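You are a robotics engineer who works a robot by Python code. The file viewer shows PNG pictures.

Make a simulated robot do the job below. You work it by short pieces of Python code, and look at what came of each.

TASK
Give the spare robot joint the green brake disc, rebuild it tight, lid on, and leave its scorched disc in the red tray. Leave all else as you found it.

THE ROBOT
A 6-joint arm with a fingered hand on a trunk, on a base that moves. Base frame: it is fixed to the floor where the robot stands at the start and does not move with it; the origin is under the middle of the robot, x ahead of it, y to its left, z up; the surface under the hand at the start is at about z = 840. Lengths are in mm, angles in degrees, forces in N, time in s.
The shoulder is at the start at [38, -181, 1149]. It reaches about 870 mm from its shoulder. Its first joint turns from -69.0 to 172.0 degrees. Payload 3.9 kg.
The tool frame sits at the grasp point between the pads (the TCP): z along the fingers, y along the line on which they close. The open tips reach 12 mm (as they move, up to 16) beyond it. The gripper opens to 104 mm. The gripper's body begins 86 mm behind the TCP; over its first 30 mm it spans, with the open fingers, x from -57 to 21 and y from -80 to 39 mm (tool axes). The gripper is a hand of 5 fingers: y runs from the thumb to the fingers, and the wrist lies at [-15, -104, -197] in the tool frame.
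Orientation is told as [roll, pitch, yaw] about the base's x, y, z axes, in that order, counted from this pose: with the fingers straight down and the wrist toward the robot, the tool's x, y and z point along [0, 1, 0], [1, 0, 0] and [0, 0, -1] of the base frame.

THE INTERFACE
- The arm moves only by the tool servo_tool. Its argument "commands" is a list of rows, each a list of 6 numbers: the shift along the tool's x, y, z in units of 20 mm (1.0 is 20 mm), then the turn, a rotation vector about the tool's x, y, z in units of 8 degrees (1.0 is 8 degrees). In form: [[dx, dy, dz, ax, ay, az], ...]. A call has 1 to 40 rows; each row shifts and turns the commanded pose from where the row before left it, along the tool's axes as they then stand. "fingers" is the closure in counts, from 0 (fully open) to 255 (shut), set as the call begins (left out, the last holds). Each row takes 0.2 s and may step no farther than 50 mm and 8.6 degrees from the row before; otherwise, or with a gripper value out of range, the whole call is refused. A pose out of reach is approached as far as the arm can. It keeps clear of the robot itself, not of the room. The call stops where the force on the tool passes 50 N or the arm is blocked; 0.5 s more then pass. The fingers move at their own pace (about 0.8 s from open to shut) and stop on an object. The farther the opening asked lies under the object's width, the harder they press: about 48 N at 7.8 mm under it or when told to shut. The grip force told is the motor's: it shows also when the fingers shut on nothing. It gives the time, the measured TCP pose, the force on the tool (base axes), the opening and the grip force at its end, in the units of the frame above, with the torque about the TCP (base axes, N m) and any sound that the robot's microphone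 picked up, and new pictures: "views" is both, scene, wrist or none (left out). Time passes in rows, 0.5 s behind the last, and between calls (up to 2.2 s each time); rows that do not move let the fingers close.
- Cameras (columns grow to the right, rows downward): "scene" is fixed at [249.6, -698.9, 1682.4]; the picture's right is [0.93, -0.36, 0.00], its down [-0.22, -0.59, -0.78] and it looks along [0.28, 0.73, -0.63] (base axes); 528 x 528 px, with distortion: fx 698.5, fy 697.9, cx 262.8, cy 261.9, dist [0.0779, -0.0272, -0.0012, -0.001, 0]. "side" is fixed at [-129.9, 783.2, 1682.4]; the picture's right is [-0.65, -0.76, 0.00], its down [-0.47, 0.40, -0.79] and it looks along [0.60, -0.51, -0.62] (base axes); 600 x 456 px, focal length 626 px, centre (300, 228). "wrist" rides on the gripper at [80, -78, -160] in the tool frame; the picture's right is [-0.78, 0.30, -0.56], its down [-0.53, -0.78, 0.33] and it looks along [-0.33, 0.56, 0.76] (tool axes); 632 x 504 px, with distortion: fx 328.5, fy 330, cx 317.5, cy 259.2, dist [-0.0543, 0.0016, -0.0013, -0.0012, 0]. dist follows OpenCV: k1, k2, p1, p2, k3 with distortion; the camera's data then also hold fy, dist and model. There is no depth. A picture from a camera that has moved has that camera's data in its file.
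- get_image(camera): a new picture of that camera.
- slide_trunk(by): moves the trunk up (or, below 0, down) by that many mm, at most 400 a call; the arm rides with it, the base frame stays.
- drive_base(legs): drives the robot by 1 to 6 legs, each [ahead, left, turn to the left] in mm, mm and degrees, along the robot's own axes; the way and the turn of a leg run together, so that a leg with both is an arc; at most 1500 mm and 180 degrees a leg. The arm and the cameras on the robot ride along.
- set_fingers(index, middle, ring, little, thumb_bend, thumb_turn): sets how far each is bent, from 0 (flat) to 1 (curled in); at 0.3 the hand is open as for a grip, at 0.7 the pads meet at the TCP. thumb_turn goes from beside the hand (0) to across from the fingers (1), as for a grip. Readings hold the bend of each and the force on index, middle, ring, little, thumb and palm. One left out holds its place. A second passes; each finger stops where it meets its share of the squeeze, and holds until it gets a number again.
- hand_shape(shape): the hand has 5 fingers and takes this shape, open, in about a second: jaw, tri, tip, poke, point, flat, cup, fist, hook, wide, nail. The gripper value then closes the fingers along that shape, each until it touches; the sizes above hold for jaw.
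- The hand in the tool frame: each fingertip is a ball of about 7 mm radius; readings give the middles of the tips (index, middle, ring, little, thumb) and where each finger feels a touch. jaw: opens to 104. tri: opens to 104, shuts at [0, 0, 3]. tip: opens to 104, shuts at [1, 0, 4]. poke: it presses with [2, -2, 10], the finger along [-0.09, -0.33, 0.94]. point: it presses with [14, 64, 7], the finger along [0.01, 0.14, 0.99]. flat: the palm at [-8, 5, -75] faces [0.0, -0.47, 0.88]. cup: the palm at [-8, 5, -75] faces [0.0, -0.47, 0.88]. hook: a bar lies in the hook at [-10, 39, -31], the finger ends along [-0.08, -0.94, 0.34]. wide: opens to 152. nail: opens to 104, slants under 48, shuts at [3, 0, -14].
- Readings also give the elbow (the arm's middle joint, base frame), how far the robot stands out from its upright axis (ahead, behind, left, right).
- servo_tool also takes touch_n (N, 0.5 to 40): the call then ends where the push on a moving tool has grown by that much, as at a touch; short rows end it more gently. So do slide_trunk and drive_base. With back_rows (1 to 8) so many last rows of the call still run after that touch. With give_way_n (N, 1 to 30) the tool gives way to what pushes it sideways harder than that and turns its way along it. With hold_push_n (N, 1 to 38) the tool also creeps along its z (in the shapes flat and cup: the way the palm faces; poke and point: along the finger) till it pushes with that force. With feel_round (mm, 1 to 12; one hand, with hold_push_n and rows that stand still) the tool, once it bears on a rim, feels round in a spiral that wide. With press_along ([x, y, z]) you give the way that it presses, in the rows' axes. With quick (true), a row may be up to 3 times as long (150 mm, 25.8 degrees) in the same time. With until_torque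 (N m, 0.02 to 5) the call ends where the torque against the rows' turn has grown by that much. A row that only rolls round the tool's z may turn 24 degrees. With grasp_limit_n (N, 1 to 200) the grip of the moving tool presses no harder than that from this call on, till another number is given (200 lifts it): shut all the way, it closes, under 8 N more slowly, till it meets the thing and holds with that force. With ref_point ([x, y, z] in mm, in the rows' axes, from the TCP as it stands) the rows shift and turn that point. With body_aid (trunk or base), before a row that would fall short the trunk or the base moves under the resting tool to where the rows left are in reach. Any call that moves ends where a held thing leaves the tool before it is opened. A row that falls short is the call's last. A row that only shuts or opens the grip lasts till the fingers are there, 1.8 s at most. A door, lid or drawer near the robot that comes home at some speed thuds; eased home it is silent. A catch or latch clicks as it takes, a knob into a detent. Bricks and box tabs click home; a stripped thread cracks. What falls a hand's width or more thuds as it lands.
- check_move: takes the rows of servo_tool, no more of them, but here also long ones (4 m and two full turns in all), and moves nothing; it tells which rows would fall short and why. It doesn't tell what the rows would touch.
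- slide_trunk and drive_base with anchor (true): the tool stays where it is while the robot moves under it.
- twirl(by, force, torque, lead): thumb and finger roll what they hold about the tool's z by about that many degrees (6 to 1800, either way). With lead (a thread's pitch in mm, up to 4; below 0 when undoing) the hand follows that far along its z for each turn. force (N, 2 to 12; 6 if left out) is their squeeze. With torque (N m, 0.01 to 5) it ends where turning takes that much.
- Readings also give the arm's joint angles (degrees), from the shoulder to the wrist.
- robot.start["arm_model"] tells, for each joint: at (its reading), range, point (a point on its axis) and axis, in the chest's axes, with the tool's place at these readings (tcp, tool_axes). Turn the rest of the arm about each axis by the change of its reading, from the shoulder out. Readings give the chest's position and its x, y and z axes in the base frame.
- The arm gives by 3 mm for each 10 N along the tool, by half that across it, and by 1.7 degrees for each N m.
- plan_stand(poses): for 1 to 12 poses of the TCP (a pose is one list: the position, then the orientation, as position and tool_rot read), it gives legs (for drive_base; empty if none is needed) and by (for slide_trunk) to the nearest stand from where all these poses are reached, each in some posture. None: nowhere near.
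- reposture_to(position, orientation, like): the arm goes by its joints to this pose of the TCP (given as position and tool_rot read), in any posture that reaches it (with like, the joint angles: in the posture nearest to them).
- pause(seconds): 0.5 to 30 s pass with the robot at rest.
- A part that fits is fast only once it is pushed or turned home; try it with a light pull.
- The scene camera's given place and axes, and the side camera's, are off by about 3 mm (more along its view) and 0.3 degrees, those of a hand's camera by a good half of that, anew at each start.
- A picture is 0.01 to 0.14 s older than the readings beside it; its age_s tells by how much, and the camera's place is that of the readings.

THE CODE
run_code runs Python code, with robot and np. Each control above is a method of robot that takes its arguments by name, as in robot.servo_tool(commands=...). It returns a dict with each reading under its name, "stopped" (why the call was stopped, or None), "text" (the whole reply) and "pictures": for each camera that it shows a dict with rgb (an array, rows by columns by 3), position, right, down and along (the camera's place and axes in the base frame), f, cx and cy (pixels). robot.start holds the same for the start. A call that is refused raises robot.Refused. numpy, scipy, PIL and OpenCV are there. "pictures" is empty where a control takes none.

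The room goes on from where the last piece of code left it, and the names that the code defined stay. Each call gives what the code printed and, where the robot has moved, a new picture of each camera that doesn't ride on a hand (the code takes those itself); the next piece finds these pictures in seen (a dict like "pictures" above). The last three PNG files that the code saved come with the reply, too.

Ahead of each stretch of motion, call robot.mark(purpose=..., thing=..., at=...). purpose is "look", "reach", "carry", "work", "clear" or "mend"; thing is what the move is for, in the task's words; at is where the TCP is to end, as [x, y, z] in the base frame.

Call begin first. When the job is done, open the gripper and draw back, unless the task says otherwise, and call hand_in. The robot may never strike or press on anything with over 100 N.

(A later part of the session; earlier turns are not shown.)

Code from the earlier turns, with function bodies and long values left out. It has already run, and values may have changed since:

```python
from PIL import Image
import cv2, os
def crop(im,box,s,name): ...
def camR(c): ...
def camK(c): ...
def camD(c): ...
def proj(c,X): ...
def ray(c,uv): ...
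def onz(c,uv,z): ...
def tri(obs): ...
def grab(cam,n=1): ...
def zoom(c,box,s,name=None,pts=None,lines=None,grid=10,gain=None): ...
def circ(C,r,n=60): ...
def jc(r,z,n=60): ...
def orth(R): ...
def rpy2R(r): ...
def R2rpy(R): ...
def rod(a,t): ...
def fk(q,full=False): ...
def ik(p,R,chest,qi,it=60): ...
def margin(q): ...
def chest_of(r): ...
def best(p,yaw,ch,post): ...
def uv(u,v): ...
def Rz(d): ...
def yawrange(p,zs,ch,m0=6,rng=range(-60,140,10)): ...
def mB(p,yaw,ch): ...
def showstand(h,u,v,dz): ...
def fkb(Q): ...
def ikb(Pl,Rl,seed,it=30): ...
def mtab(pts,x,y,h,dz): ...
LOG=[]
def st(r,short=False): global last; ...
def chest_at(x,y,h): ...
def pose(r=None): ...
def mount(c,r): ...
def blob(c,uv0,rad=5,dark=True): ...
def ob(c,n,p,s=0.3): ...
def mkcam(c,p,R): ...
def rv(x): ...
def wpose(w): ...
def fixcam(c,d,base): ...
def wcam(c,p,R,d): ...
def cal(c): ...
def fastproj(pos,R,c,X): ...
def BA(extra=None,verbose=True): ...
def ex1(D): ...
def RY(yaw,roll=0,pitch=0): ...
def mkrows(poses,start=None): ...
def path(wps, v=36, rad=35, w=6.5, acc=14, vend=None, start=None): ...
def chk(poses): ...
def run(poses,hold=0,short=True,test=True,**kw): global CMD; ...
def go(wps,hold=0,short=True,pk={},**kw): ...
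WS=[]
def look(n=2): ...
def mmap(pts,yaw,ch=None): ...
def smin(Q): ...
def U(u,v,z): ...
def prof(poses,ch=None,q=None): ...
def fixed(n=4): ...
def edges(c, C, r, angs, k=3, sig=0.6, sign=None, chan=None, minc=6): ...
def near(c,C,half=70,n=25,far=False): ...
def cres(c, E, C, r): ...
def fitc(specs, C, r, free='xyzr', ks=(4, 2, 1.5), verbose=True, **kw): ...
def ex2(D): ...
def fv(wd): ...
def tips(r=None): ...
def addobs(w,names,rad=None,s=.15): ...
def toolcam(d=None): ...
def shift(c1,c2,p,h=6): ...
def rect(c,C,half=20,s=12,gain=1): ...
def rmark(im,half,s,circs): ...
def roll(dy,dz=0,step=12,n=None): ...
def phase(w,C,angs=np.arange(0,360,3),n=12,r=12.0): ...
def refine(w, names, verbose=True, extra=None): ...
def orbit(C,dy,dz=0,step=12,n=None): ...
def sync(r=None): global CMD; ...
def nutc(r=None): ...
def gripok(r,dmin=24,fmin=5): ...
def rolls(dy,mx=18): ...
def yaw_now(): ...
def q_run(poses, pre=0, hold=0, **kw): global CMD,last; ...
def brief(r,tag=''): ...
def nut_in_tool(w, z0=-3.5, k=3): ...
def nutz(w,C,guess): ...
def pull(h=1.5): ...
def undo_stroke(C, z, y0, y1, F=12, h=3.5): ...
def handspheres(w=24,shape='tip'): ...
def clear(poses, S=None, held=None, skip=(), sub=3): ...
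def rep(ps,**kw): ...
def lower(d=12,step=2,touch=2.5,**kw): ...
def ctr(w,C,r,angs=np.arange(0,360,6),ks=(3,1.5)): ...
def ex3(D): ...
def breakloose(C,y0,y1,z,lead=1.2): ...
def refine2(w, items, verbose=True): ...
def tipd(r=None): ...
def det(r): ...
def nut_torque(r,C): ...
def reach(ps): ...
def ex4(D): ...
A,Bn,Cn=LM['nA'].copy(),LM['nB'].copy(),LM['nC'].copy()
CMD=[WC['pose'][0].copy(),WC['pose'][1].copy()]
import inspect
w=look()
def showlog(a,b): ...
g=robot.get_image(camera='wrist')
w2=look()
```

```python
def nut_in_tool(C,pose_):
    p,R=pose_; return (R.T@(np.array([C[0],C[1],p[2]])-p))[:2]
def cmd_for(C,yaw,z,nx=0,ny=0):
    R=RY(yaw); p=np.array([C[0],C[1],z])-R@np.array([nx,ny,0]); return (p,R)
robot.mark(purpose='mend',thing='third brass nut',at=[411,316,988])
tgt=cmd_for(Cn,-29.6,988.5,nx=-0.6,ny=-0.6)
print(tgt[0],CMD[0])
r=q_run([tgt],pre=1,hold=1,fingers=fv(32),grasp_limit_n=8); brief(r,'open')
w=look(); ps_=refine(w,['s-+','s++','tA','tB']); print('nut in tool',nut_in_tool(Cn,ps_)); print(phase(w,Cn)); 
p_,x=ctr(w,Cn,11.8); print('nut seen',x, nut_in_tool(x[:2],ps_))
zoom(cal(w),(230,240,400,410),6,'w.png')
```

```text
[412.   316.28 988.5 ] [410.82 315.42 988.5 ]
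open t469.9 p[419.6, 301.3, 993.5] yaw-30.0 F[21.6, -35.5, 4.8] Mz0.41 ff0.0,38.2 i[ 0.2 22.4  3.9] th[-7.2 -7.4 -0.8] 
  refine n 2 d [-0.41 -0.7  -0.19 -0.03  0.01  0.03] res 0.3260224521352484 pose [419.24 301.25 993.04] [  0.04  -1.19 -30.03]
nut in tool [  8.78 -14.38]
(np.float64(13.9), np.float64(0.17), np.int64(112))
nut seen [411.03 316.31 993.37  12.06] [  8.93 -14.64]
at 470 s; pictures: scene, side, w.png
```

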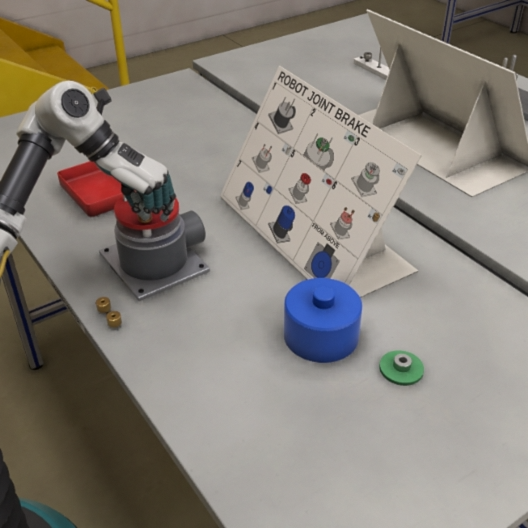

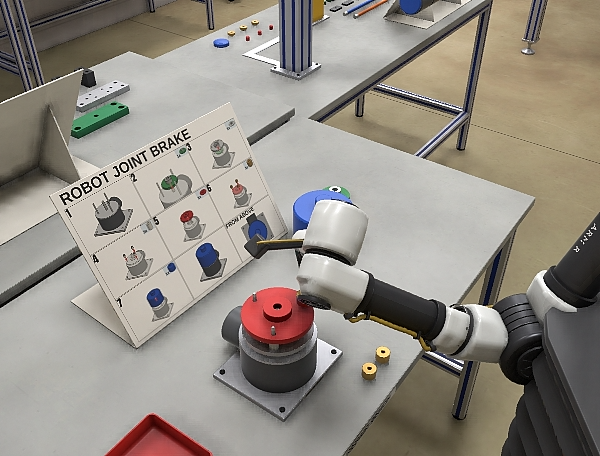

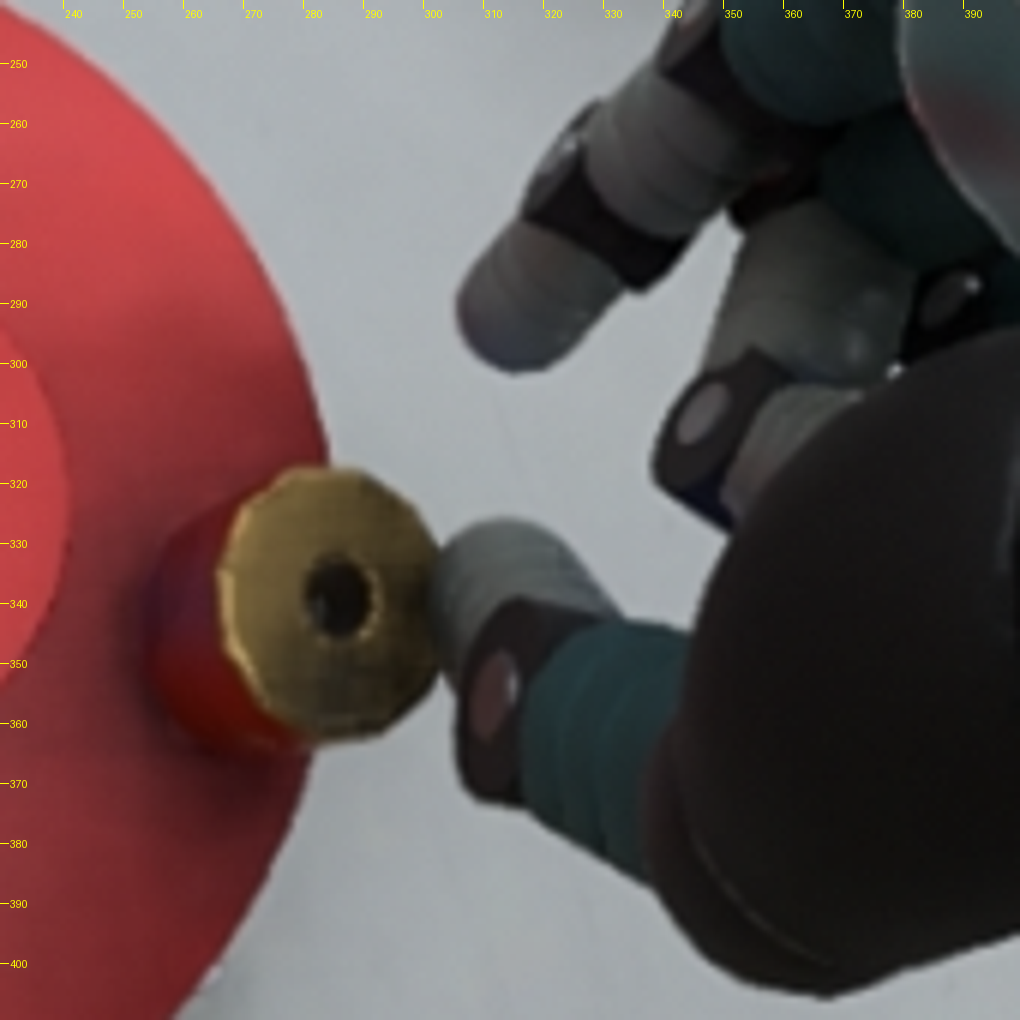

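```python
def pinchsim(cmdf,Tend,M,mu=.4,ph0=0,T0=9e9,rel=40,fx=(0,0),kx=(8,2.7),karm=2.2,fr=2.5,dt=.002,h0=None,rec=25):
    # 2-D, right-handed frame seen from above: e1 = -tool x?  use a = ahead for index (tool x), b = tool y ; ccw positive
    # fingers: list fx of lateral rest places, last one is the thumb
    nf=len(fx); sg=np.array([1]*(nf-1)+[-1.]); fx=np.array(fx,float); kx=np.array(kx,float); share=np.array([1/(nf-1)]*(nf-1)+[1.])
    mu=np.broadcast_to(mu,(M,))[:,None]; psi=np.zeros(M)+np.radians(ph0); psi0=psi.copy()
    c,th,G=cmdf(0); h=np.array(c,float).copy() if h0 is None else h0.copy()
    X=np.zeros((M,nf))+fx; Y=np.zeros((M,nf))+sg*np.sqrt(18.8**2-fx**2); ft=np.zeros((M,nf)); s=np.abs(Y).copy(); out=[]; Pp=None; thp=th; psip=psi.copy()
    ap=12*np.cos(np.pi/12); hw=12*np.sin(np.pi/12)
    for k in range(int(Tend/dt)):
        t=k*dt; c,th,G=cmdf(t); th=np.broadcast_to(th,(M,)); G=np.broadcast_to(G,(M,))
        ey=np.c_[np.cos(th),np.sin(th)]; ex=np.c_[-np.sin(th),np.cos(th)]
        P=h[:,None]+X[...,None]*ex[:,None]+Y[...,None]*ey[:,None]
        a=np.arctan2(P[...,1],P[...,0]); an=psi[:,None]+np.round((a-psi[:,None])/(np.pi/6))*np.pi/6
        n0=np.stack([np.cos(an),np.sin(an)],-1); t0=np.stack([-np.sin(an),np.cos(an)],-1)
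        Q=ap*n0+np.clip((P*t0).sum(-1),-hw,hw)[...,None]*t0; d=P-Q; L=np.linalg.norm(d,axis=-1); n=d/L[...,None]; tt=np.stack([-n[...,1],n[...,0]],-1)
        de=np.maximum(7-L,0); N=1.9*de**2.5; rho=7-de/2; Cp=P-rho[...,None]*n
        if Pp is not None:
            v=((P-Pp)*tt).sum(-1)-rho*(th-thp)[:,None]-(psi-psip)[:,None]*(Cp*n).sum(-1)
            ft=np.clip(ft-25*v,-mu*N,mu*N)
        Pp=P; thp=th; psip=psi.copy()
        F=N[...,None]*n+ft[...,None]*tt
        T=-(Cp[...,0]*F[...,1]-Cp[...,1]*F[...,0]).sum(1)
        Fx=(F*ex[:,None]).sum(-1); Fy=(F*ey[:,None]).sum(-1)
        sx=kx*(X-fx); sy=12.3*(Y-sg*s)
        X=X+dt*(Fx-sx)/.25; Y=Y+dt*(Fy-sy)/.25
        g=(sy*sg); err=G[:,None]*share-(g[:,:-1].sum(1)+g[:,-1])[:,None]/2*share
        s=np.maximum(s-dt*np.clip(err*.6,-60,60),3)
        Fa=(sx[...,None]*ex[:,None]+sy[...,None]*ey[:,None]).sum(1)+karm*(c-h); m=np.linalg.norm(Fa,axis=1)+1e-9
        h=h+dt*Fa*(np.maximum(m-fr,0)/m)[:,None]/.35
        Tn=T0(psi-psi0) if callable(T0) else T0*np.clip(1-np.abs(psi-psi0)/np.radians(rel),0.03,1)
        psi=psi+dt*np.sign(T)*np.maximum(np.abs(T)-Tn,0)/60
        if k%rec==0: out.append(np.c_[np.full(M,t),np.degrees(th),T,-(h*ex).sum(1),-(h*ey).sum(1),X[:,0],X[:,-1],Y[:,0],Y[:,-1],np.degrees(psi-psi0)])
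    return np.array(out)
# check against what happened: static squeeze, yaw 5.3 deg behind the flat, nut at +1.3..2.3
mus=np.array([.1,.2,.3,.4,.6,.1,.2,.3,.4,.6]); off=np.r_[[1.5]*5,[2.5]*5]
def cf(t): return np.c_[np.zeros(10),-off],np.zeros(10),3 if t<.5 else 42
o=pinchsim(cf,2.5,10,mu=mus,ph0=5.3); print(np.c_[mus,off,o[-1][:,2:]].round(1))
# nut A: 35 N, 20 and 40 deg
mus=np.repeat([.2,.4,.6,1.],3); ph=np.tile([0,10,20],4)
def cf(t): return np.zeros((12,2)),np.radians(np.interp(t,[0,1,1.6,2.1,2.7],[0,0,20,20,40]))*np.ones(12),35
o=pinchsim(cf,3.3,12,mu=mus,ph0=ph); print(np.c_[mus,ph,o[41][:,2:7],o[-1][:,2:7]].round(1))
```

```text
[[  0.1   1.5 -44.4   1.5  -0.   -0.    0.   15.3 -15.1   0. ]
 [  0.2   1.5 -43.2   1.5  -0.   -0.1   0.1  15.3 -15.1   0. ]
 [  0.3   1.5 -43.    1.5  -0.   -0.1   0.1  15.3 -15.1   0. ]
 [  0.4   1.5 -42.9   1.5  -0.   -0.1   0.1  15.3 -15.1   0. ]
 [  0.6   1.5 -43.    1.5  -0.   -0.1   0.1  15.3 -15.1   0. ]
 [  0.1   2.5 -47.4  13.   -3.5  -1.7  -3.7   3.8  -3.    0. ]
 [  0.2   2.5   0.5   2.5  -0.    0.    0.1  15.3 -15.1   0. ]
 [  0.3   2.5  -1.    2.5  -0.    0.    0.1  15.3 -15.1   0. ]
 [  0.4   2.5  -1.5   2.5  -0.    0.    0.1  15.3 -15.1   0. ]
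 [  0.6   2.5  -1.9   2.5  -0.    0.    0.1  15.3 -15.1   0. ]]
[[  0.2   0.  189.6   1.1   0.   -2.2   4.6 152.3  -0.5  -0.6  -1.7   6.5]
 [  0.2  10.  104.5   0.2  -0.1  -1.6   3.7  82.2  -1.9  -0.8  -0.9   5.2]
 [  0.2  20.   18.4   0.1   0.   -0.8   2.2 182.8   0.6  -0.3  -2.5   6. ]
 [  0.4   0.  189.6   1.1   0.   -2.2   4.6 156.1   1.3  -0.3  -2.8   8. ]
 [  0.4  10.  118.7   1.2   0.   -2.3   4.8 236.    2.5   0.   -4.1   9.4]
 [  0.4  20.   45.4   0.5   0.   -1.6   3.3 179.1   1.6  -0.1  -3.4   7.7]
 [  0.6   0.  189.6   1.1   0.   -2.2   4.6 201.3   2.3   0.   -3.9   8.9]
 [  0.6  10.  118.9   1.2   0.   -2.3   4.8 235.4   2.5   0.   -4.1   9.4]
 [  0.6  20.   50.8   0.8   0.   -1.7   3.6 176.9   2.1   0.   -3.6   8.2]
 [  1.    0.  189.6   1.1   0.   -2.2   4.6 201.3   2.3   0.   -3.9   8.9]
 [  1.   10.  119.    1.2   0.   -2.3   4.9 235.    2.5   0.1  -4.1   9.4]
 [  1.   20.   50.5   0.8   0.   -1.7   3.6 177.1   2.1   0.   -3.6   8.2]]
at 470 s; pictures: none, as the robot has not moved
```

```python
src=inspect.getsource(pinchsim).replace("sx=kx*(X-fx);","sx=kx*(X-fx); sx[:,-1]+=np.sign(X[:,-1])*np.maximum(np.abs(X[:,-1])-5,0)*10;").replace("def pinchsim","def pinchsim2")
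exec(src)
for i in (10,11,23,24,25,26,27): print(i,LOG[i]['shape'],LOG[i]['fingertips'],LOG[i]['finger forces'],LOG[i].get('touch'))
mus=np.repeat([.05,.2,.4,1.],3); ph=np.tile([0,10,20],4)
for nm,fx,kx,nx in (('tip',(0,0),(15,1.5),0),('tri',(9,-8.5,0),(15,15,1.5),.3)):
  for G in (30,45):
    def cf(t):
        th=np.radians(np.interp(t,[0,1,2.2],[0,0,45]))*np.ones(12); n=nx+(np.interp(t,[1,1.4],[0,2.6]) if nm=='tip' else 0)
        return -n*np.c_[-np.sin(th),np.cos(th)],th,G
    o=pinchsim2(cf,2.8,12,mu=mus,ph0=ph,fx=fx,kx=kx)
    print(nm,G); print(np.c_[mus,ph,o[:,:,2].max(0),o[:,:,1][o[:,:,2].argmax(0),np.arange(12)],o[-1][:,2:9]].round(1))
```

```text
10 tri [[9.7, 38.2, 4.5], [-9.1, 39.0, 4.1], [-26.0, -7.2, -56.4], [-37.7, -7.7, -62.7], [0.4, -38.2, 2.5]] [0.1, 0.0, 0.0, 0.1, 0.0, 0.1] None
11 tri [[9.7, 38.2, 4.5], [-9.1, 39.0, 4.1], [-24.9, -7.6, -54.8], [-35.9, -8.1, -61.5], [0.4, -38.2, 2.5]] [0.1, 0.1, 0.0, 0.0, 0.1, 0.0] None
23 tri [[7.7, 57.8, 2.2], [-10.0, 52.3, 3.2], [-25.1, -6.7, -55.5], [-36.4, -7.2, -62.0], [0.1, -59.2, 2.4]] [0.0, 0.0, 0.0, 0.1, 0.1, 0.1] None
24 tri [[9.6, 23.1, 4.0], [-8.8, 23.6, 3.9], [-25.1, -6.7, -55.5], [-36.4, -7.2, -62.0], [0.1, -23.7, 2.1]] [0.1, 0.0, 0.0, 0.0, 0.1, 0.0] None
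25 tri [[10.1, 11.6, 6.4], [-8.5, 9.6, 4.3], [-25.1, -6.7, -55.5], [-36.7, -7.5, -61.6], [-0.6, -16.3, 4.1]] [1.4, 0.1, 0.1, 0.0, 0.4, 0.0] [[9.3, 8.8, 6.3], None, None, None, [-0.3, -12.1, 3.9]]
26 tri [[8.3, -0.6, 2.1], [-11.4, -13.5, -7.7], [-24.6, -6.6, -63.3], [-36.3, -7.8, -67.7], [3.6, 27.0, -15.9]] [10.1, 0.1, 0.1, 0.1, 0.0, 0.0] [[7.6, 2.8, 10.1], None, None, None, None]
27 tri [[9.5, 32.3, 3.8], [-7.8, 31.9, 3.8], [-25.1, -6.5, -55.0], [-37.4, -8.3, -61.5], [0.3, -32.9, 2.9]] [0.1, 0.1, 0.0, 0.1, 0.0, 0.1] None
tip 30
[[  0.    0.  225.8  22.5  84.6   2.2   0.1  -0.6   4.7  15.4 -15.4]
 [  0.   10.  150.6  28.1 -85.2  10.8  -3.1  -0.6  -5.4   8.6  -7.6]
 [  0.   20.  162.   26.2  51.  -10.1  -4.5   0.7   5.9   7.5  -6.3]
 [  0.2   0.  341.2  24.4 165.3   4.3   0.6  -1.    5.5  15.2 -15.2]
 [  0.2  10.  338.1  35.6 140.6   5.    0.5  -1.    5.   15.1 -15.1]
 [  0.2  20.  319.1  43.1  90.3   4.1   0.3  -0.6   2.4  15.2 -15.2]
 [  0.4   0.  484.7  28.1 266.6   4.2   0.5  -1.5   6.1  15.  -14.9]
 [  0.4  10.  534.2  37.5 266.4   5.2   0.7  -1.5   5.7  14.7 -14.8]
 [  0.4  20.  474.5  45.  452.9   2.8   0.3  -2.    6.8  14.8 -14.7]
 [  1.    0.  607.5  45.  554.4   2.9   0.2  -3.    8.1  14.3 -14.2]
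 [  1.   10.  904.9  45.  836.1   2.7   0.1  -3.9   9.3  13.4 -13.2]
 [  1.   20.  728.1  45.  661.4   2.6   0.1  -3.3   8.5  13.8 -13.7]]
tip 45
[[  0.    0.  339.6  26.2 -51.6  12.3  -5.4  -1.   -4.5   4.1  -2.9]
 [  0.   10.  208.9  31.9  42.3  12.6  -4.5  -1.2  -4.5   3.8  -3. ]
 [  0.   20.  173.8   9.4  28.2  -9.7  -8.2   0.7   5.6   4.2  -2.5]
 [  0.2   0.  503.1  30.  176.1   4.7   0.6  -1.5   6.1  14.4 -14.4]
 [  0.2  10.  547.8  41.2 178.    5.2   0.7  -1.4   5.5  14.2 -14.4]
 [  0.2  20.  402.9  45.  378.6   2.7   0.2  -2.1   7.   14.3 -14.1]
 [  0.4   0.  503.1  30.  285.8   3.    0.2  -2.2   7.   14.2 -14.1]
 [  0.4  10.  760.3  45.  690.5   2.8   0.2  -3.9   9.3  13.  -12.8]
 [  0.4  20.  525.7  45.  478.2   2.8   0.2  -2.9   8.   13.7 -13.6]
 [  1.    0.  527.8  45.  457.9   2.6   0.1  -3.4   8.7  13.7 -13.5]
 [  1.   10.  769.   45.  694.7   2.7   0.1  -4.    9.5  12.9 -12.7]
 [  1.   20.  583.4  45.  517.8   2.6   0.1  -3.3   8.5  13.4 -13.3]]
tri 30
[[  0.    0.  141.2  39.4 -25.7  -4.9  -0.7   9.    6.4  11.7 -11.3]
 [  0.   10.  124.2  16.9  61.4  -2.3   0.4   9.5   5.9  12.8 -12.7]
 [  0.   20.  128.4  28.1  82.3  -5.6  -1.5   9.    7.   11.1 -10. ]
 [  0.2   0.  179.2   9.4  81.3  -1.    0.8   9.5   5.6  13.5 -13.4]
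 [  0.2  10.  165.   43.1 111.1  -1.7   0.4   9.4   5.9  13.2 -13. ]
 [  0.2  20.  129.8   1.9  26.9  -1.2   0.5   9.3   5.5  13.4 -13.4]
 [  0.4   0.  273.1  13.1 181.   -0.8   0.8   9.4   6.1  13.6 -13.3]
 [  0.4  10.  280.7  45.  230.1  -1.3   0.4   9.2   6.3  13.5 -13. ]
 [  0.4  20.  247.9  31.9 111.2  -1.    0.5   9.2   5.9  13.5 -13.3]
 [  1.    0.  642.8  45.  602.7   0.8   0.5   8.    7.3  15.  -13.6]
 [  1.   10.  660.8  31.9 509.2  -0.    0.4   8.5   7.2  14.2 -13. ]
 [  1.   20.  636.6  39.4 458.4   0.5   0.5   8.7   6.9  14.5 -13.3]]
tri 45
[[   0.     0.   104.3   45.   -74.7   -9.7   -7.9    9.     5.8    7.2   -2.7]
 [   0.    10.   265.8    5.6   88.1    8.3  -11.5    8.8   -5.5    4.6   -2.6]
 [   0.    20.   107.3   30.   -49.8   -8.6  -10.1    9.     5.7    4.7   -2.5]
 [   0.2    0.   273.4   45.   225.9   -1.7    1.     9.7    7.    12.2  -11.3]
 [   0.2   10.   243.4   33.8    2.6   -1.8    1.     9.9    6.1   12.2  -11.7]
 [   0.2   20.   245.8   43.1   -9.8   -0.7    0.9    9.6    5.6   13.2  -12.7]
 [   0.4    0.   395.8   28.1  158.3   -0.5    1.3    9.7    6.4   13.3  -12.2]
 [   0.4   10.   425.1   37.5  160.5   -1.2    0.8    9.7    6.5   13.   -11.9]
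 [   0.4   20.   422.2   45.   366.7    0.2    1.2    9.5    6.7   13.7  -12. ]
 [   1.     0.   754.3   28.1  682.4    1.8    0.8    7.4    8.    15.2  -12.8]
 [   1.    10.  1064.4   39.4  582.4    0.7    0.5    8.2    7.9   14.3  -12.3]
 [   1.    20.   953.4   45.   903.7    2.7    0.6    6.5    8.5   15.5  -12.8]]
at 470 s; pictures: none, as the robot has not moved
```

```python
robot.mark(purpose='mend',thing='third brass nut',at=[411,316,988])
p0,R0=CMD[0].copy(),CMD[1].copy(); ex,ey=R0[:,0],R0[:,1]
r=q_run([(p0-ex*7+ey*6,R0),(p0-ex*14+ey*6,R0),(p0-ex*16+ey*1,R0)]); brief(r,'free')
if np.linalg.norm(r['ft_force'])<4 and tipd(r)>42:
    r=q_run([(p0-ex*10,R0),(p0-ex*3,R0),(p0,R0)],hold=1); brief(r,'centre')
w=look(); ps_=refine(w,['s-+','s++','tA','tB']); print('nut in tool',nut_in_tool(Cn,ps_)); print(phase(w,Cn)); 
p_,x=ctr(w,Cn,11.8); print('nut seen',x, nut_in_tool(x[:2],ps_))
zoom(cal(w),(230,240,400,410),6,'w.png')
```

```text
free t471.8 p[405.3, 300.2, 989.0] yaw-29.9 F[1.0, 0.2, 0.2] Mz0.02 ff0.1,0.0 i[ 0.2 22.4  3.9] th[  0.5 -24.6   3.1] 
centre t473.2 p[412.4, 316.1, 987.9] yaw-29.9 F[-0.2, 0.2, -0.2] Mz-0.03 ff0.0,0.1 i[ 0.2 22.4  3.9] th[  0.5 -24.6   3.1] 
  refine n 2 d [-0.47 -0.73  0.12 -0.02  0.02  0.03] res 0.49434859740678405 pose [411.93 316.01 988.57] [  0.09  -0.03 -29.85]
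nut in tool [-0.34 -0.68]
(np.float64(14.6), np.float64(0.12), np.int64(113))
nut seen [411.28 316.43 993.37  12.13] [ 0.05 -0.78]
at 473 s; pictures: scene, side, w.png
```

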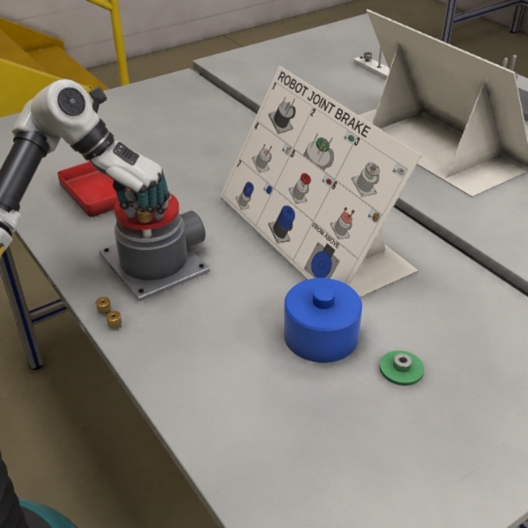

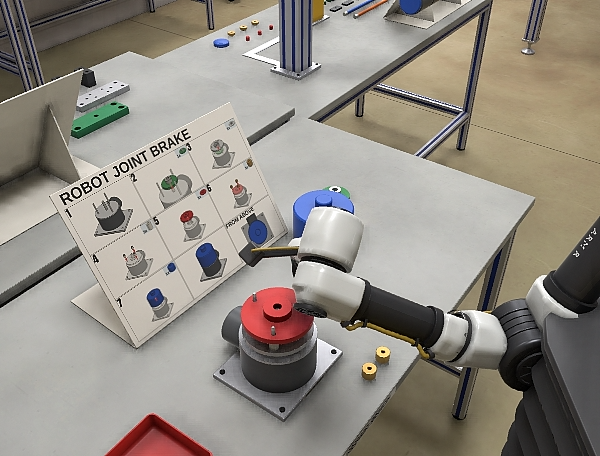

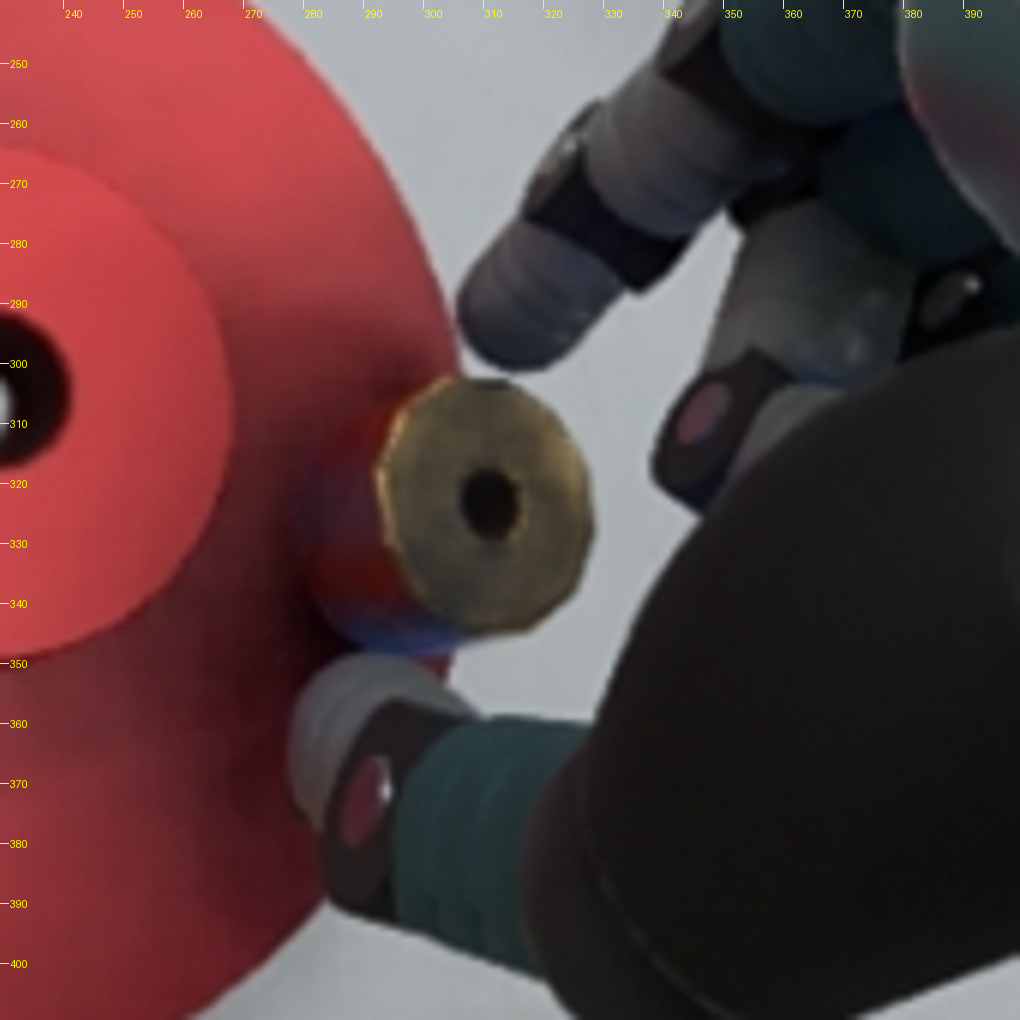

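```python
robot.mark(purpose='work',thing='third brass nut',at=[411,316,988])
def turnpath(C,z,y0,seq,ny=-.6):
    return [cmd_for(C,y0+a,z,nx,ny) for a,nx in seq]
y0=-29.6
ps=turnpath(Cn,988.5,y0,[(8.4,.6),(16.8,1.9),(25.2,2.2),(33.6,2.2)])
r=q_run(ps,pre=1,fingers=255,grasp_limit_n=32); r1=r; T=nut_torque(r,Cn); ok=gripok(r)
if ok and abs(T)>.13:
    r=q_run(turnpath(Cn,988.5,y0,[(42,2.6),(50,2.6)]),fingers=255,grasp_limit_n=42); r2=r
elif ok:
    r=q_run(turnpath(Cn,988.5,y0,[(42,1.2),(50.4,.2),(58.8,0)]),fingers=255,grasp_limit_n=12); r2=r
else: r2=None
r=q_run([],pre=1,fingers=fv(34)); 
brief(r1,'1'); det(r1); print('T',T,nut_in_tool(Cn,pose(r1)))
if r2: brief(r2,'2'); det(r2); print('T',nut_torque(r2,Cn),nut_in_tool(Cn,pose(r2)))
brief(r,'open')
w=look(); ps_=refine(w,['s-+','s++','tA','tB']); print('nut in tool',nut_in_tool(Cn,ps_)); print(phase(w,Cn)); 
zoom(cal(w),(230,240,400,410),6,'w.png')
```

```text
1 t475.3 p[411.8, 312.4, 987.7] yaw3.4 F[1.4, 0.5, 0.6] Mz-0.18 ff30.4,28.8 i[ 0.2 15.2  3.9] th[  7.7 -14.3   2.4] 
   d 29.5 w 17.2 g 32.1 [[0.9, 11.7, 4.2], None, None, None, [6.5, -11.3, 1.8]] F [1.4, 0.5, 0.6] M [-0.03, -0.02, -0.18] None
T -0.17457836522780304 [ 3.68 -0.4 ]
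2 t476.2 p[410.1, 312.8, 987.0] yaw19.6 F[-4.2, -1.1, 0.1] Mz-0.34 ff35.4,39.6 i[-0.3 18.   3.5] th[  9.1 -12.1   0.8] 
   d 30.1 w 20.1 g 42.7 [[2.4, 15.5, 2.1], None, None, None, [9.3, -8.4, 0.6]] F [-4.2, -1.1, 0.1] M [-0.03, -0.07, -0.34] None
T -0.3524660052365199 [2.7  2.11]
open t478.8 p[410.7, 313.1, 987.0] yaw20.1 F[-0.41, -0.32, -0.03] Mz0.01 ff0.0,0.0 i[ 0.6 24.4  4. ] th[ -0.2 -24.6   3.2] 
  refine n 1 d [ 0.1   0.56  0.1   0.02 -0.   -0.01] res 0.27405227212113914 pose [410.78 313.43 986.93] [-0.19 -0.07 20.03]
nut in tool [2.33 1.27]
(np.float64(13.0), np.float64(0.14), np.int64(114))
at 479 s; pictures: scene, side, w.png
```

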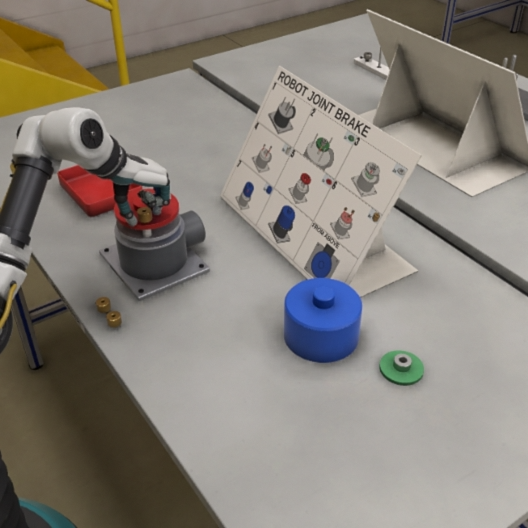

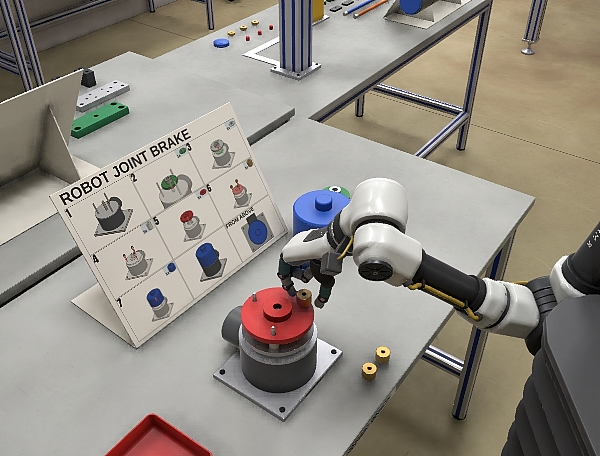

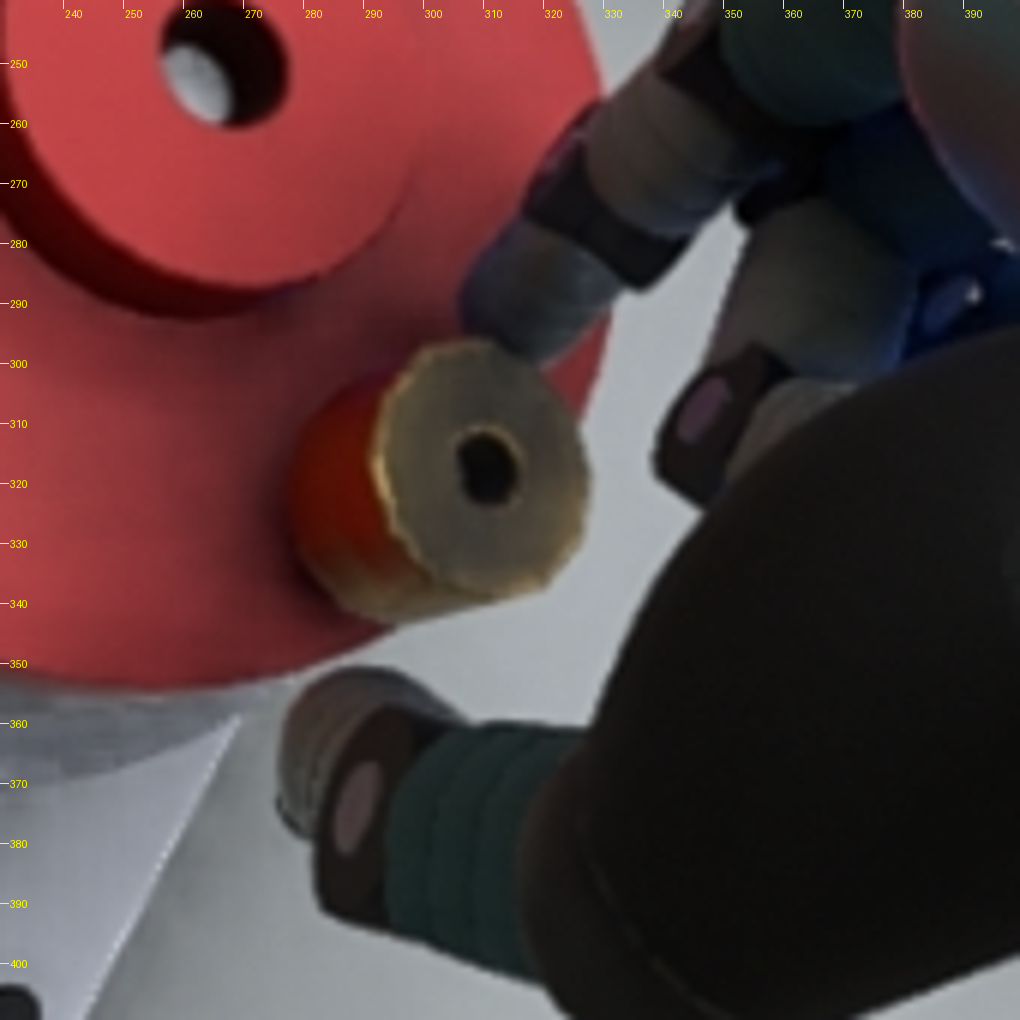

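```python
wn=look(24); refine(wn,['s-+','s++','tA','tB'])
def toprect(w,C,R=14,s=14):
    c=cal(w); p_,x=ctr(w,C,11.8); n=int(2*R*s); g=(np.arange(n)-n/2+.5)/s
    X=np.stack(np.meshgrid(g,-g),-1).reshape(-1,2)+x[:2]; uv_=proj(c,np.c_[X,np.full(len(X),C[2])]).astype(np.float32)
    a=cv2.remap(w['rgb'].astype(np.float32),uv_[:,0].reshape(n,n),uv_[:,1].reshape(n,n),cv2.INTER_CUBIC).mean(2)
    rr=np.hypot(*np.meshgrid(g,g)); m=((rr>4.8)&(rr<10.3)).astype(np.float32)
    lo=cv2.GaussianBlur(a*m,(0,0),2.2*s)/(cv2.GaussianBlur(m,(0,0),2.2*s)+1e-6)
    return np.clip(128+(a/(lo+1e-3)-1)*1200,0,255)*(rr<13)
import cv2
L=[w_ for w_ in WS if w_['r']['clock']>452]; print([(w_['r']['clock'],w_['r']['tool_rot'][2]) for w_ in L])
ims=[]
for w_ in L[-9:]:
    try: ims.append(toprect(w_,Cn))
    except Exception as e: print(e); ims.append(np.zeros((392,392)))
while len(ims)%3: ims.append(np.zeros((392,392)))
Image.fromarray(np.vstack([np.hstack(ims[i:i+3]) for i in range(0,len(ims),3)]).astype(np.uint8)).save('t.png')
```

```text
  refine n 2 d [-0.01  0.12  0.52  0.02  0.   -0.14] res 12.811087339319727 pose [410.67 312.99 987.35] [-0.19 -0.06 19.91]
[(452.9, -35.7), (455.4, -38.4), (457.0, -2.1), (457.8, -2.4), (459.8, 32.4), (464.5, -35.5), (464.5, -35.5), (466.9, -35.8), (466.9, -35.8), (469.9, -30.0), (473.2, -29.9), (478.8, 20.1), (478.8, 20.1)]
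at 479 s; pictures: t.png
```

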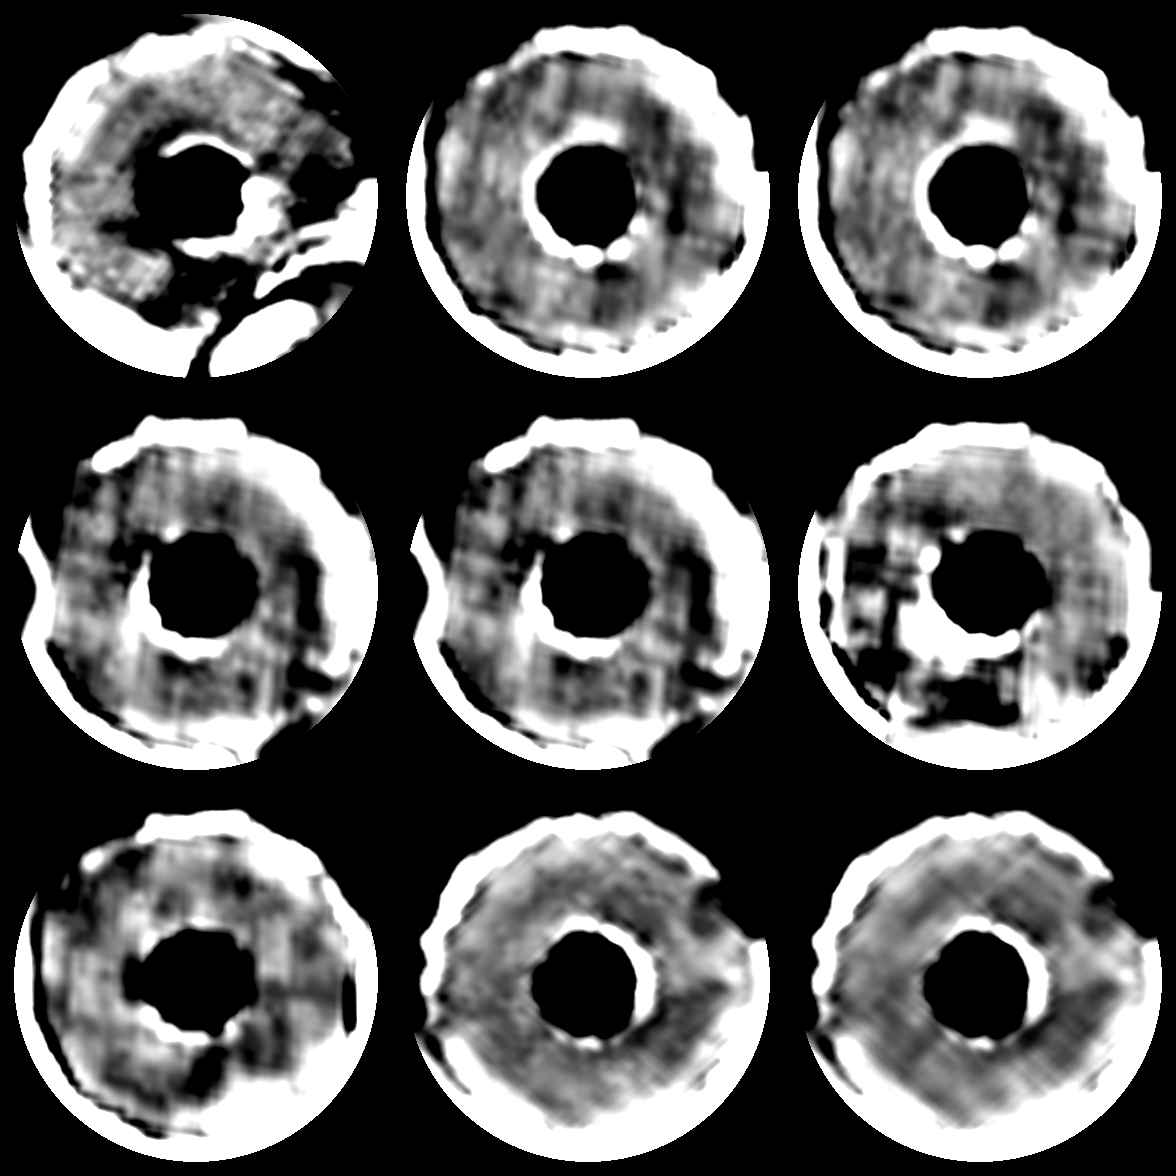

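```python
src=inspect.getsource(pinchsim).replace("def pinchsim(cmdf,Tend,M,","def pinchsim3(cmdf,Tend,M,v0=0,").replace("ft=np.clip(ft-25*v,-mu*N,mu*N)","ft=np.clip((ft-25*v)/(1+25*dt*np.broadcast_to(v0,(M,))[:,None]*(de/3.2)/(N+1e-3)),-mu*N,mu*N)")
exec(src); PS3=src
V=np.array([0,4,8,15,25,40,70.]*2); MU=np.r_[[1.]*7,[.3]*7]; M=len(V); one=np.ones(M)
def mk(ts,ths,nxs,Gs):
    def cf(t):
        th=np.radians(np.interp(t,ts,ths))*one; n=np.interp(t,ts,nxs)
        return -n*np.c_[-np.sin(th),np.cos(th)],th,np.interp(t,ts,Gs)
    return cf
at=lambda o,t:o[np.argmin(np.abs(o[:,0,0]-t))]
kw=dict(kx=(12,2.4),v0=V,mu=MU)
a=pinchsim3(mk([0,.5,.51,1.5],[0]*4,[1.8]*4,[3,3,42,42]),3.6,M,ph0=5.3,**kw)
b=pinchsim3(mk([0,.8,.81,2.2,3],[0,0,0,35,35],[1.6]*5,[22]*5),2.6,M,ph0=2.2,**kw)
c=pinchsim3(mk([0,.4,.8,1.2,1.7,2.1,3],[0,0,16.8,33.4,33.4,49.6,49.6],[0,0,2.8,3.3,3.3,3.2,3.2],[32,32,32,32,32,42,42]),2.5,M,ph0=0,**kw)
print('mu v0 | static: nx,thx (obs 5.5,-5.2) later | 22N: nx,thx (obs squirt) | T,nx,thx (175,3.7,7.7) (352,2.7,9.1)')
print(np.c_[MU,V,at(a,1.5)[:,[3,6]],at(a,3.5)[:,[3]],at(b,2.5)[:,[3,6]],at(c,1.45)[:,[2,3,6]],at(c,2.35)[:,[2,3,6]]].round(1))
```

```text
mu v0 | static: nx,thx (obs 5.5,-5.2) later | 22N: nx,thx (obs squirt) | T,nx,thx (175,3.7,7.7) (352,2.7,9.1)
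[[  1.    0.    1.8   0.1   1.8   4.5   8.7 274.1   3.5   9.1  72.2   4.6  12.3]
 [  1.    4.    1.8  -0.2   1.8   4.    6.1 163.3   3.2   8.1  92.2   3.9  10. ]
 [  1.    8.    1.8  -0.4   1.8   3.7   4.3  50.7   3.    6.9 111.3   3.4   8.1]
 [  1.   15.    1.8  -0.7   1.8   3.2   2.5  22.6   2.6   5.4 130.    3.    6.5]
 [  1.   25.    1.8  -1.    1.8   3.    1.3   9.7   2.4   4.1 144.5   3.    5.6]
 [  1.   40.    1.8  -1.2   1.8   3.5   0.3   5.4   2.5   2.9  54.4   4.3   1.7]
 [  1.   70.    1.8  -1.3   1.8   6.2  -1.9  11.    2.9   1.8 -48.3   6.2  -1.3]
 [  0.3   0.    1.8   0.1   1.8   4.8   2.9 274.1   3.5   9.1 104.8   3.2   9.5]
 [  0.3   4.    1.8  -0.2   1.8   4.9   2.6 163.1   3.2   8.1 124.3   3.8   8. ]
 [  0.3   8.    1.8  -0.4   1.8   4.7   2.4  48.5   3.    5.1 128.3   3.7   7.2]
 [  0.3  15.    1.8  -0.7   1.8   4.1   2.   22.1   2.7   4.5 136.6   3.2   6.1]
 [  0.3  25.    1.8  -1.    1.8   3.7   1.3  12.    2.6   3.6 130.    3.2   5.1]
 [  0.3  40.    1.8  -1.2   1.8   3.9  -0.2   6.9   2.5   2.7  61.8   4.6   1.2]
 [  0.3  70.    1.8  -1.3   1.8   6.3  -1.9  11.3   2.9   1.8 -86.9   6.5  -2.1]]
at 479 s; pictures: none, as the robot has not moved
```

```python
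S,D=fixed(12)
p=proj(cal(S),[411,316,1000])[0]; a=zoom(cal(S),(p[0]-35,p[1]-35,p[0]+35,p[1]+35),9,gain=.7)
p=proj(cal(D),[411,316,1000])[0]; b=zoom(cal(D),(p[0]-35,p[1]-35,p[0]+35,p[1]+35),9,gain=.7)
Image.fromarray(np.hstack([np.array(a)[:630,:630],np.array(b)[:630,:630]])).save('a.png')
zoom(cal(wn),(255,255,365,405),8,'w.png',gain=.5,pts=tips()[[0,4]])
for i in list(range(155,len(LOG))): print(i,LOG[i].get('touch'),LOG[i]['bend'],LOG[i]['finger forces'])
print(LOG[160]['text'])
```

```text
155 [[2.0, 12.1, 4.0], None, None, None, [0.3, -13.5, 3.0]] [0.62, 0.97, 0.98, 0.99, 0.62, 1.0] [2.5, 0.1, 0.0, 0.1, 3.7, 0.0]
156 [[1.9, 11.0, 2.7], None, None, None, [-3.0, -7.7, 2.0]] [0.65, 1.0, 1.0, 1.0, 0.64, 1.0] [29.1, 0.1, 0.0, 0.0, 33.9, 0.0]
157 [None, None, None, None, [-3.1, -13.4, 0.4]] [0.57, 0.93, 0.95, 0.96, 0.62, 1.0] [0.0, 0.0, 0.0, 0.0, 38.2, 0.0]
158 None [0.57, 0.93, 0.95, 0.96, 0.57, 1.0] [0.1, 0.0, 0.0, 0.0, 0.0, 0.0]
159 None [0.57, 0.93, 0.95, 0.96, 0.57, 1.0] [0.0, 0.0, 0.0, 0.1, 0.1, 0.1]
160 [[0.9, 11.7, 4.2], None, None, None, [6.5, -11.3, 1.8]] [0.64, 1.0, 1.0, 1.0, 0.62, 0.98] [30.4, 0.1, 0.1, 0.0, 28.8, 0.1]
161 [[2.4, 15.5, 2.1], None, None, None, [9.3, -8.4, 0.6]] [0.62, 1.0, 1.0, 1.0, 0.63, 0.96] [35.4, 0.1, 0.1, 0.1, 39.6, 0.1]
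162 None [0.56, 0.93, 0.95, 0.96, 0.57, 1.0] [0.0, 0.0, 0.1, 0.0, 0.0, 0.1]
clock: 475.3
position: [411.8, 312.4, 987.7]
tool_rot: [-0.4, -0.2, 3.4]
ft_force: [1.4, 0.5, 0.6]
moment: [-0.03, -0.02, -0.18]
grip_width: 17.2
grip_force: 32.1
shape: tip
bend: [0.64, 1.0, 1.0, 1.0, 0.62, 0.98]
finger forces: [30.4, 0.1, 0.1, 0.0, 28.8, 0.1]
fingertips: [[0.2, 15.2, 3.9], [-9.4, -3.2, -57.7], [-24.8, -5.7, -63.8], [-36.0, -7.2, -70.4], [7.7, -14.3, 2.4]]
touch: [[0.9, 11.7, 4.2], -, -, -, [6.5, -11.3, 1.8]]
joint angles: [8.3, -0.4, 0.0, 114.0, -27.1, -94.4, 37.9]
elbow: [98.0, 131.8, 1026.6]
joints allow a turn about the tool's z of: [50.0, -140.0]
trunk travel left (down, up): [-452.0, 5.0]
robot x, y, heading: [-91.7, 176.2, 50.5]
stands out: [469.0, 309.0, 286.0, 364.0]
chest position: [-111.4, 152.7, 1349.4]
chest axes: [[0.6361, 0.7716, -0.0009], [-0.7716, 0.6361, 0.0024], [0.0024, -0.0009, 1.0]]
stops so far: 1, the hardest at 61 N
at 479 s; pictures: a.png, w.png
```

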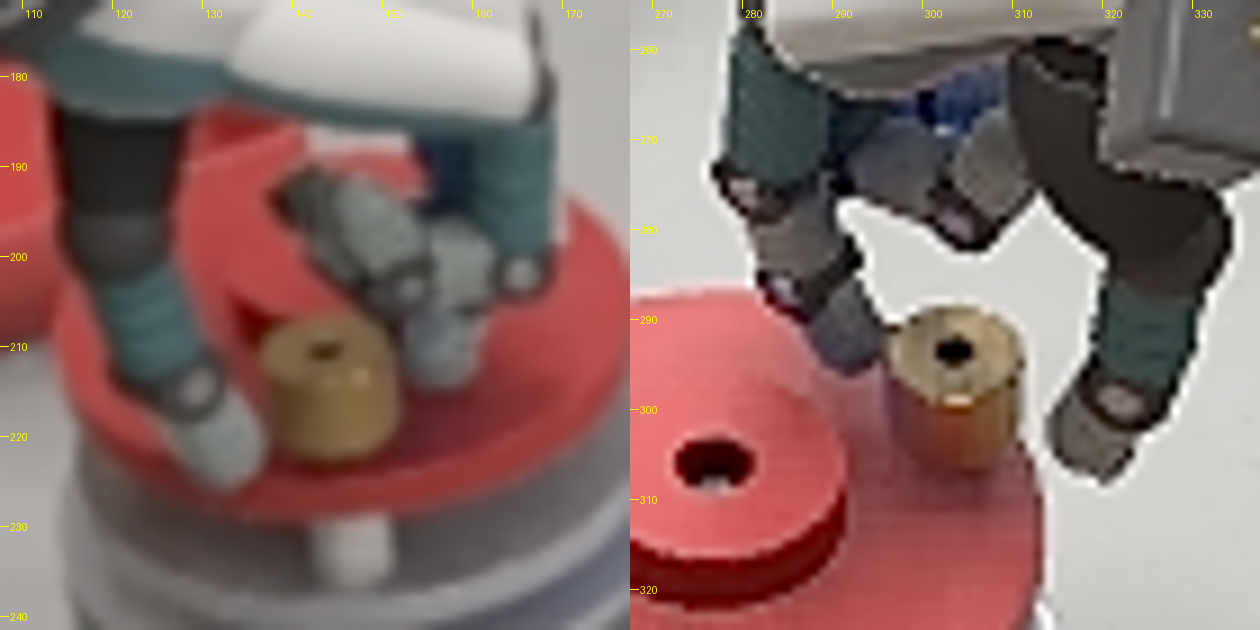

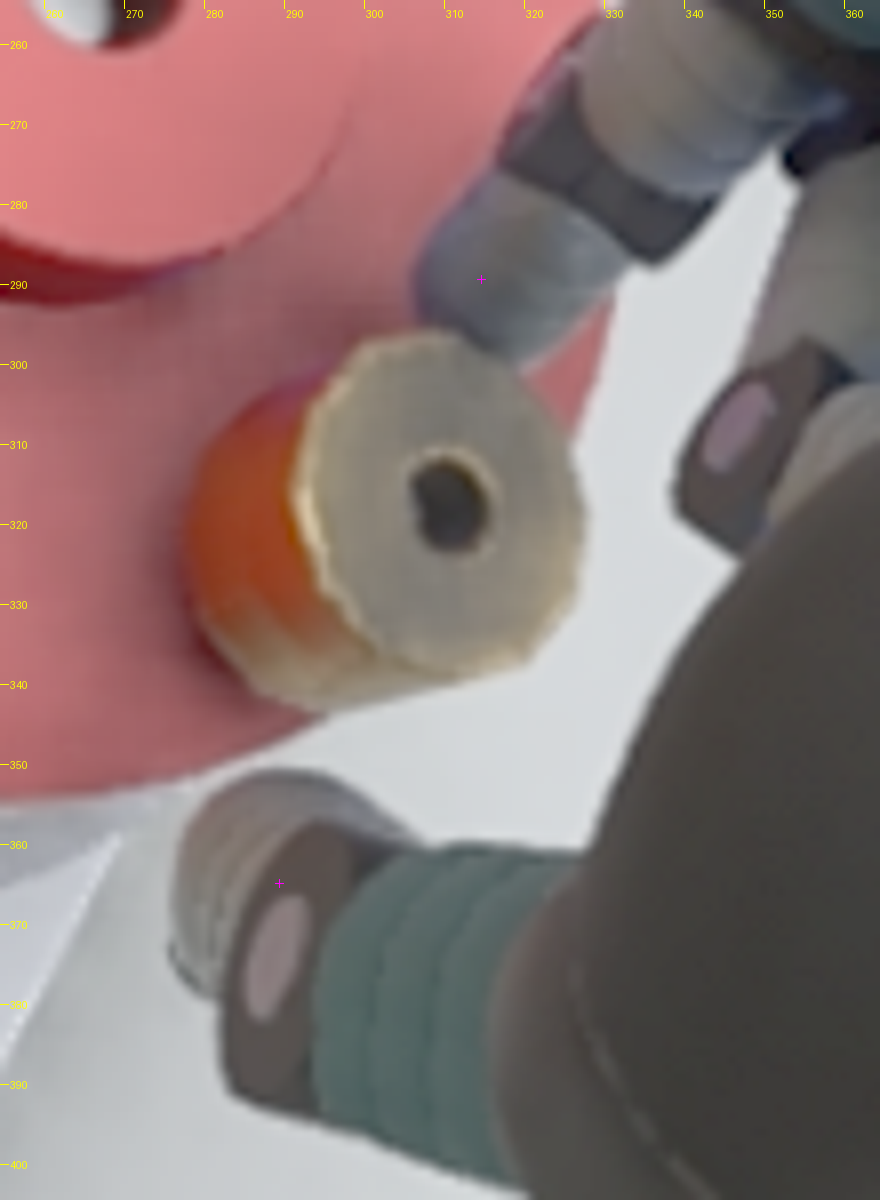

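```python
robot.mark(purpose='work',thing='third brass nut',at=[411,316,988])
y0=-31
tg=cmd_for(Cn,y0,988.8,nx=-.5,ny=-.6)
sv=list(CMD); first=[(tg[0],CMD[1])]; CMD[0]=tg[0]; ps=rolls(y0-yaw_now()); CMD[0]=sv[0]
r=q_run(first+ps,hold=1); brief(r,'back')
w=look(); ps_=refine(w,['s-+','s++','tA','tB']); print('nut in tool',nut_in_tool(Cn,ps_)); print(phase(w,Cn)); 
p_,x=ctr(w,Cn,11.8); print('nut seen',x, nut_in_tool(x[:2],ps_))
zoom(cal(w),(230,240,400,410),6,'w.png')
```

```text
back t480.3 p[411.6, 316.6, 988.3] yaw-31.6 F[-0.2, -0.2, 0.2] Mz0.0 ff0.0,0.1 i[ 0.6 24.4  4. ] th[ -0.2 -24.6   3.2] 
  refine n 2 d [ 0.76 -0.92  0.17 -0.02 -0.02  0.02] res 0.8108485885153272 pose [413.   315.95 988.33] [  0.43  -0.12 -31.48]
nut in tool [-0.87 -1.6 ]
(np.float64(15.3), np.float64(0.14), np.int64(117))
nut seen [411.18 316.44 993.37  12.09] [-0.53 -1.8 ]
at 480 s; pictures: scene, side, w.png
```

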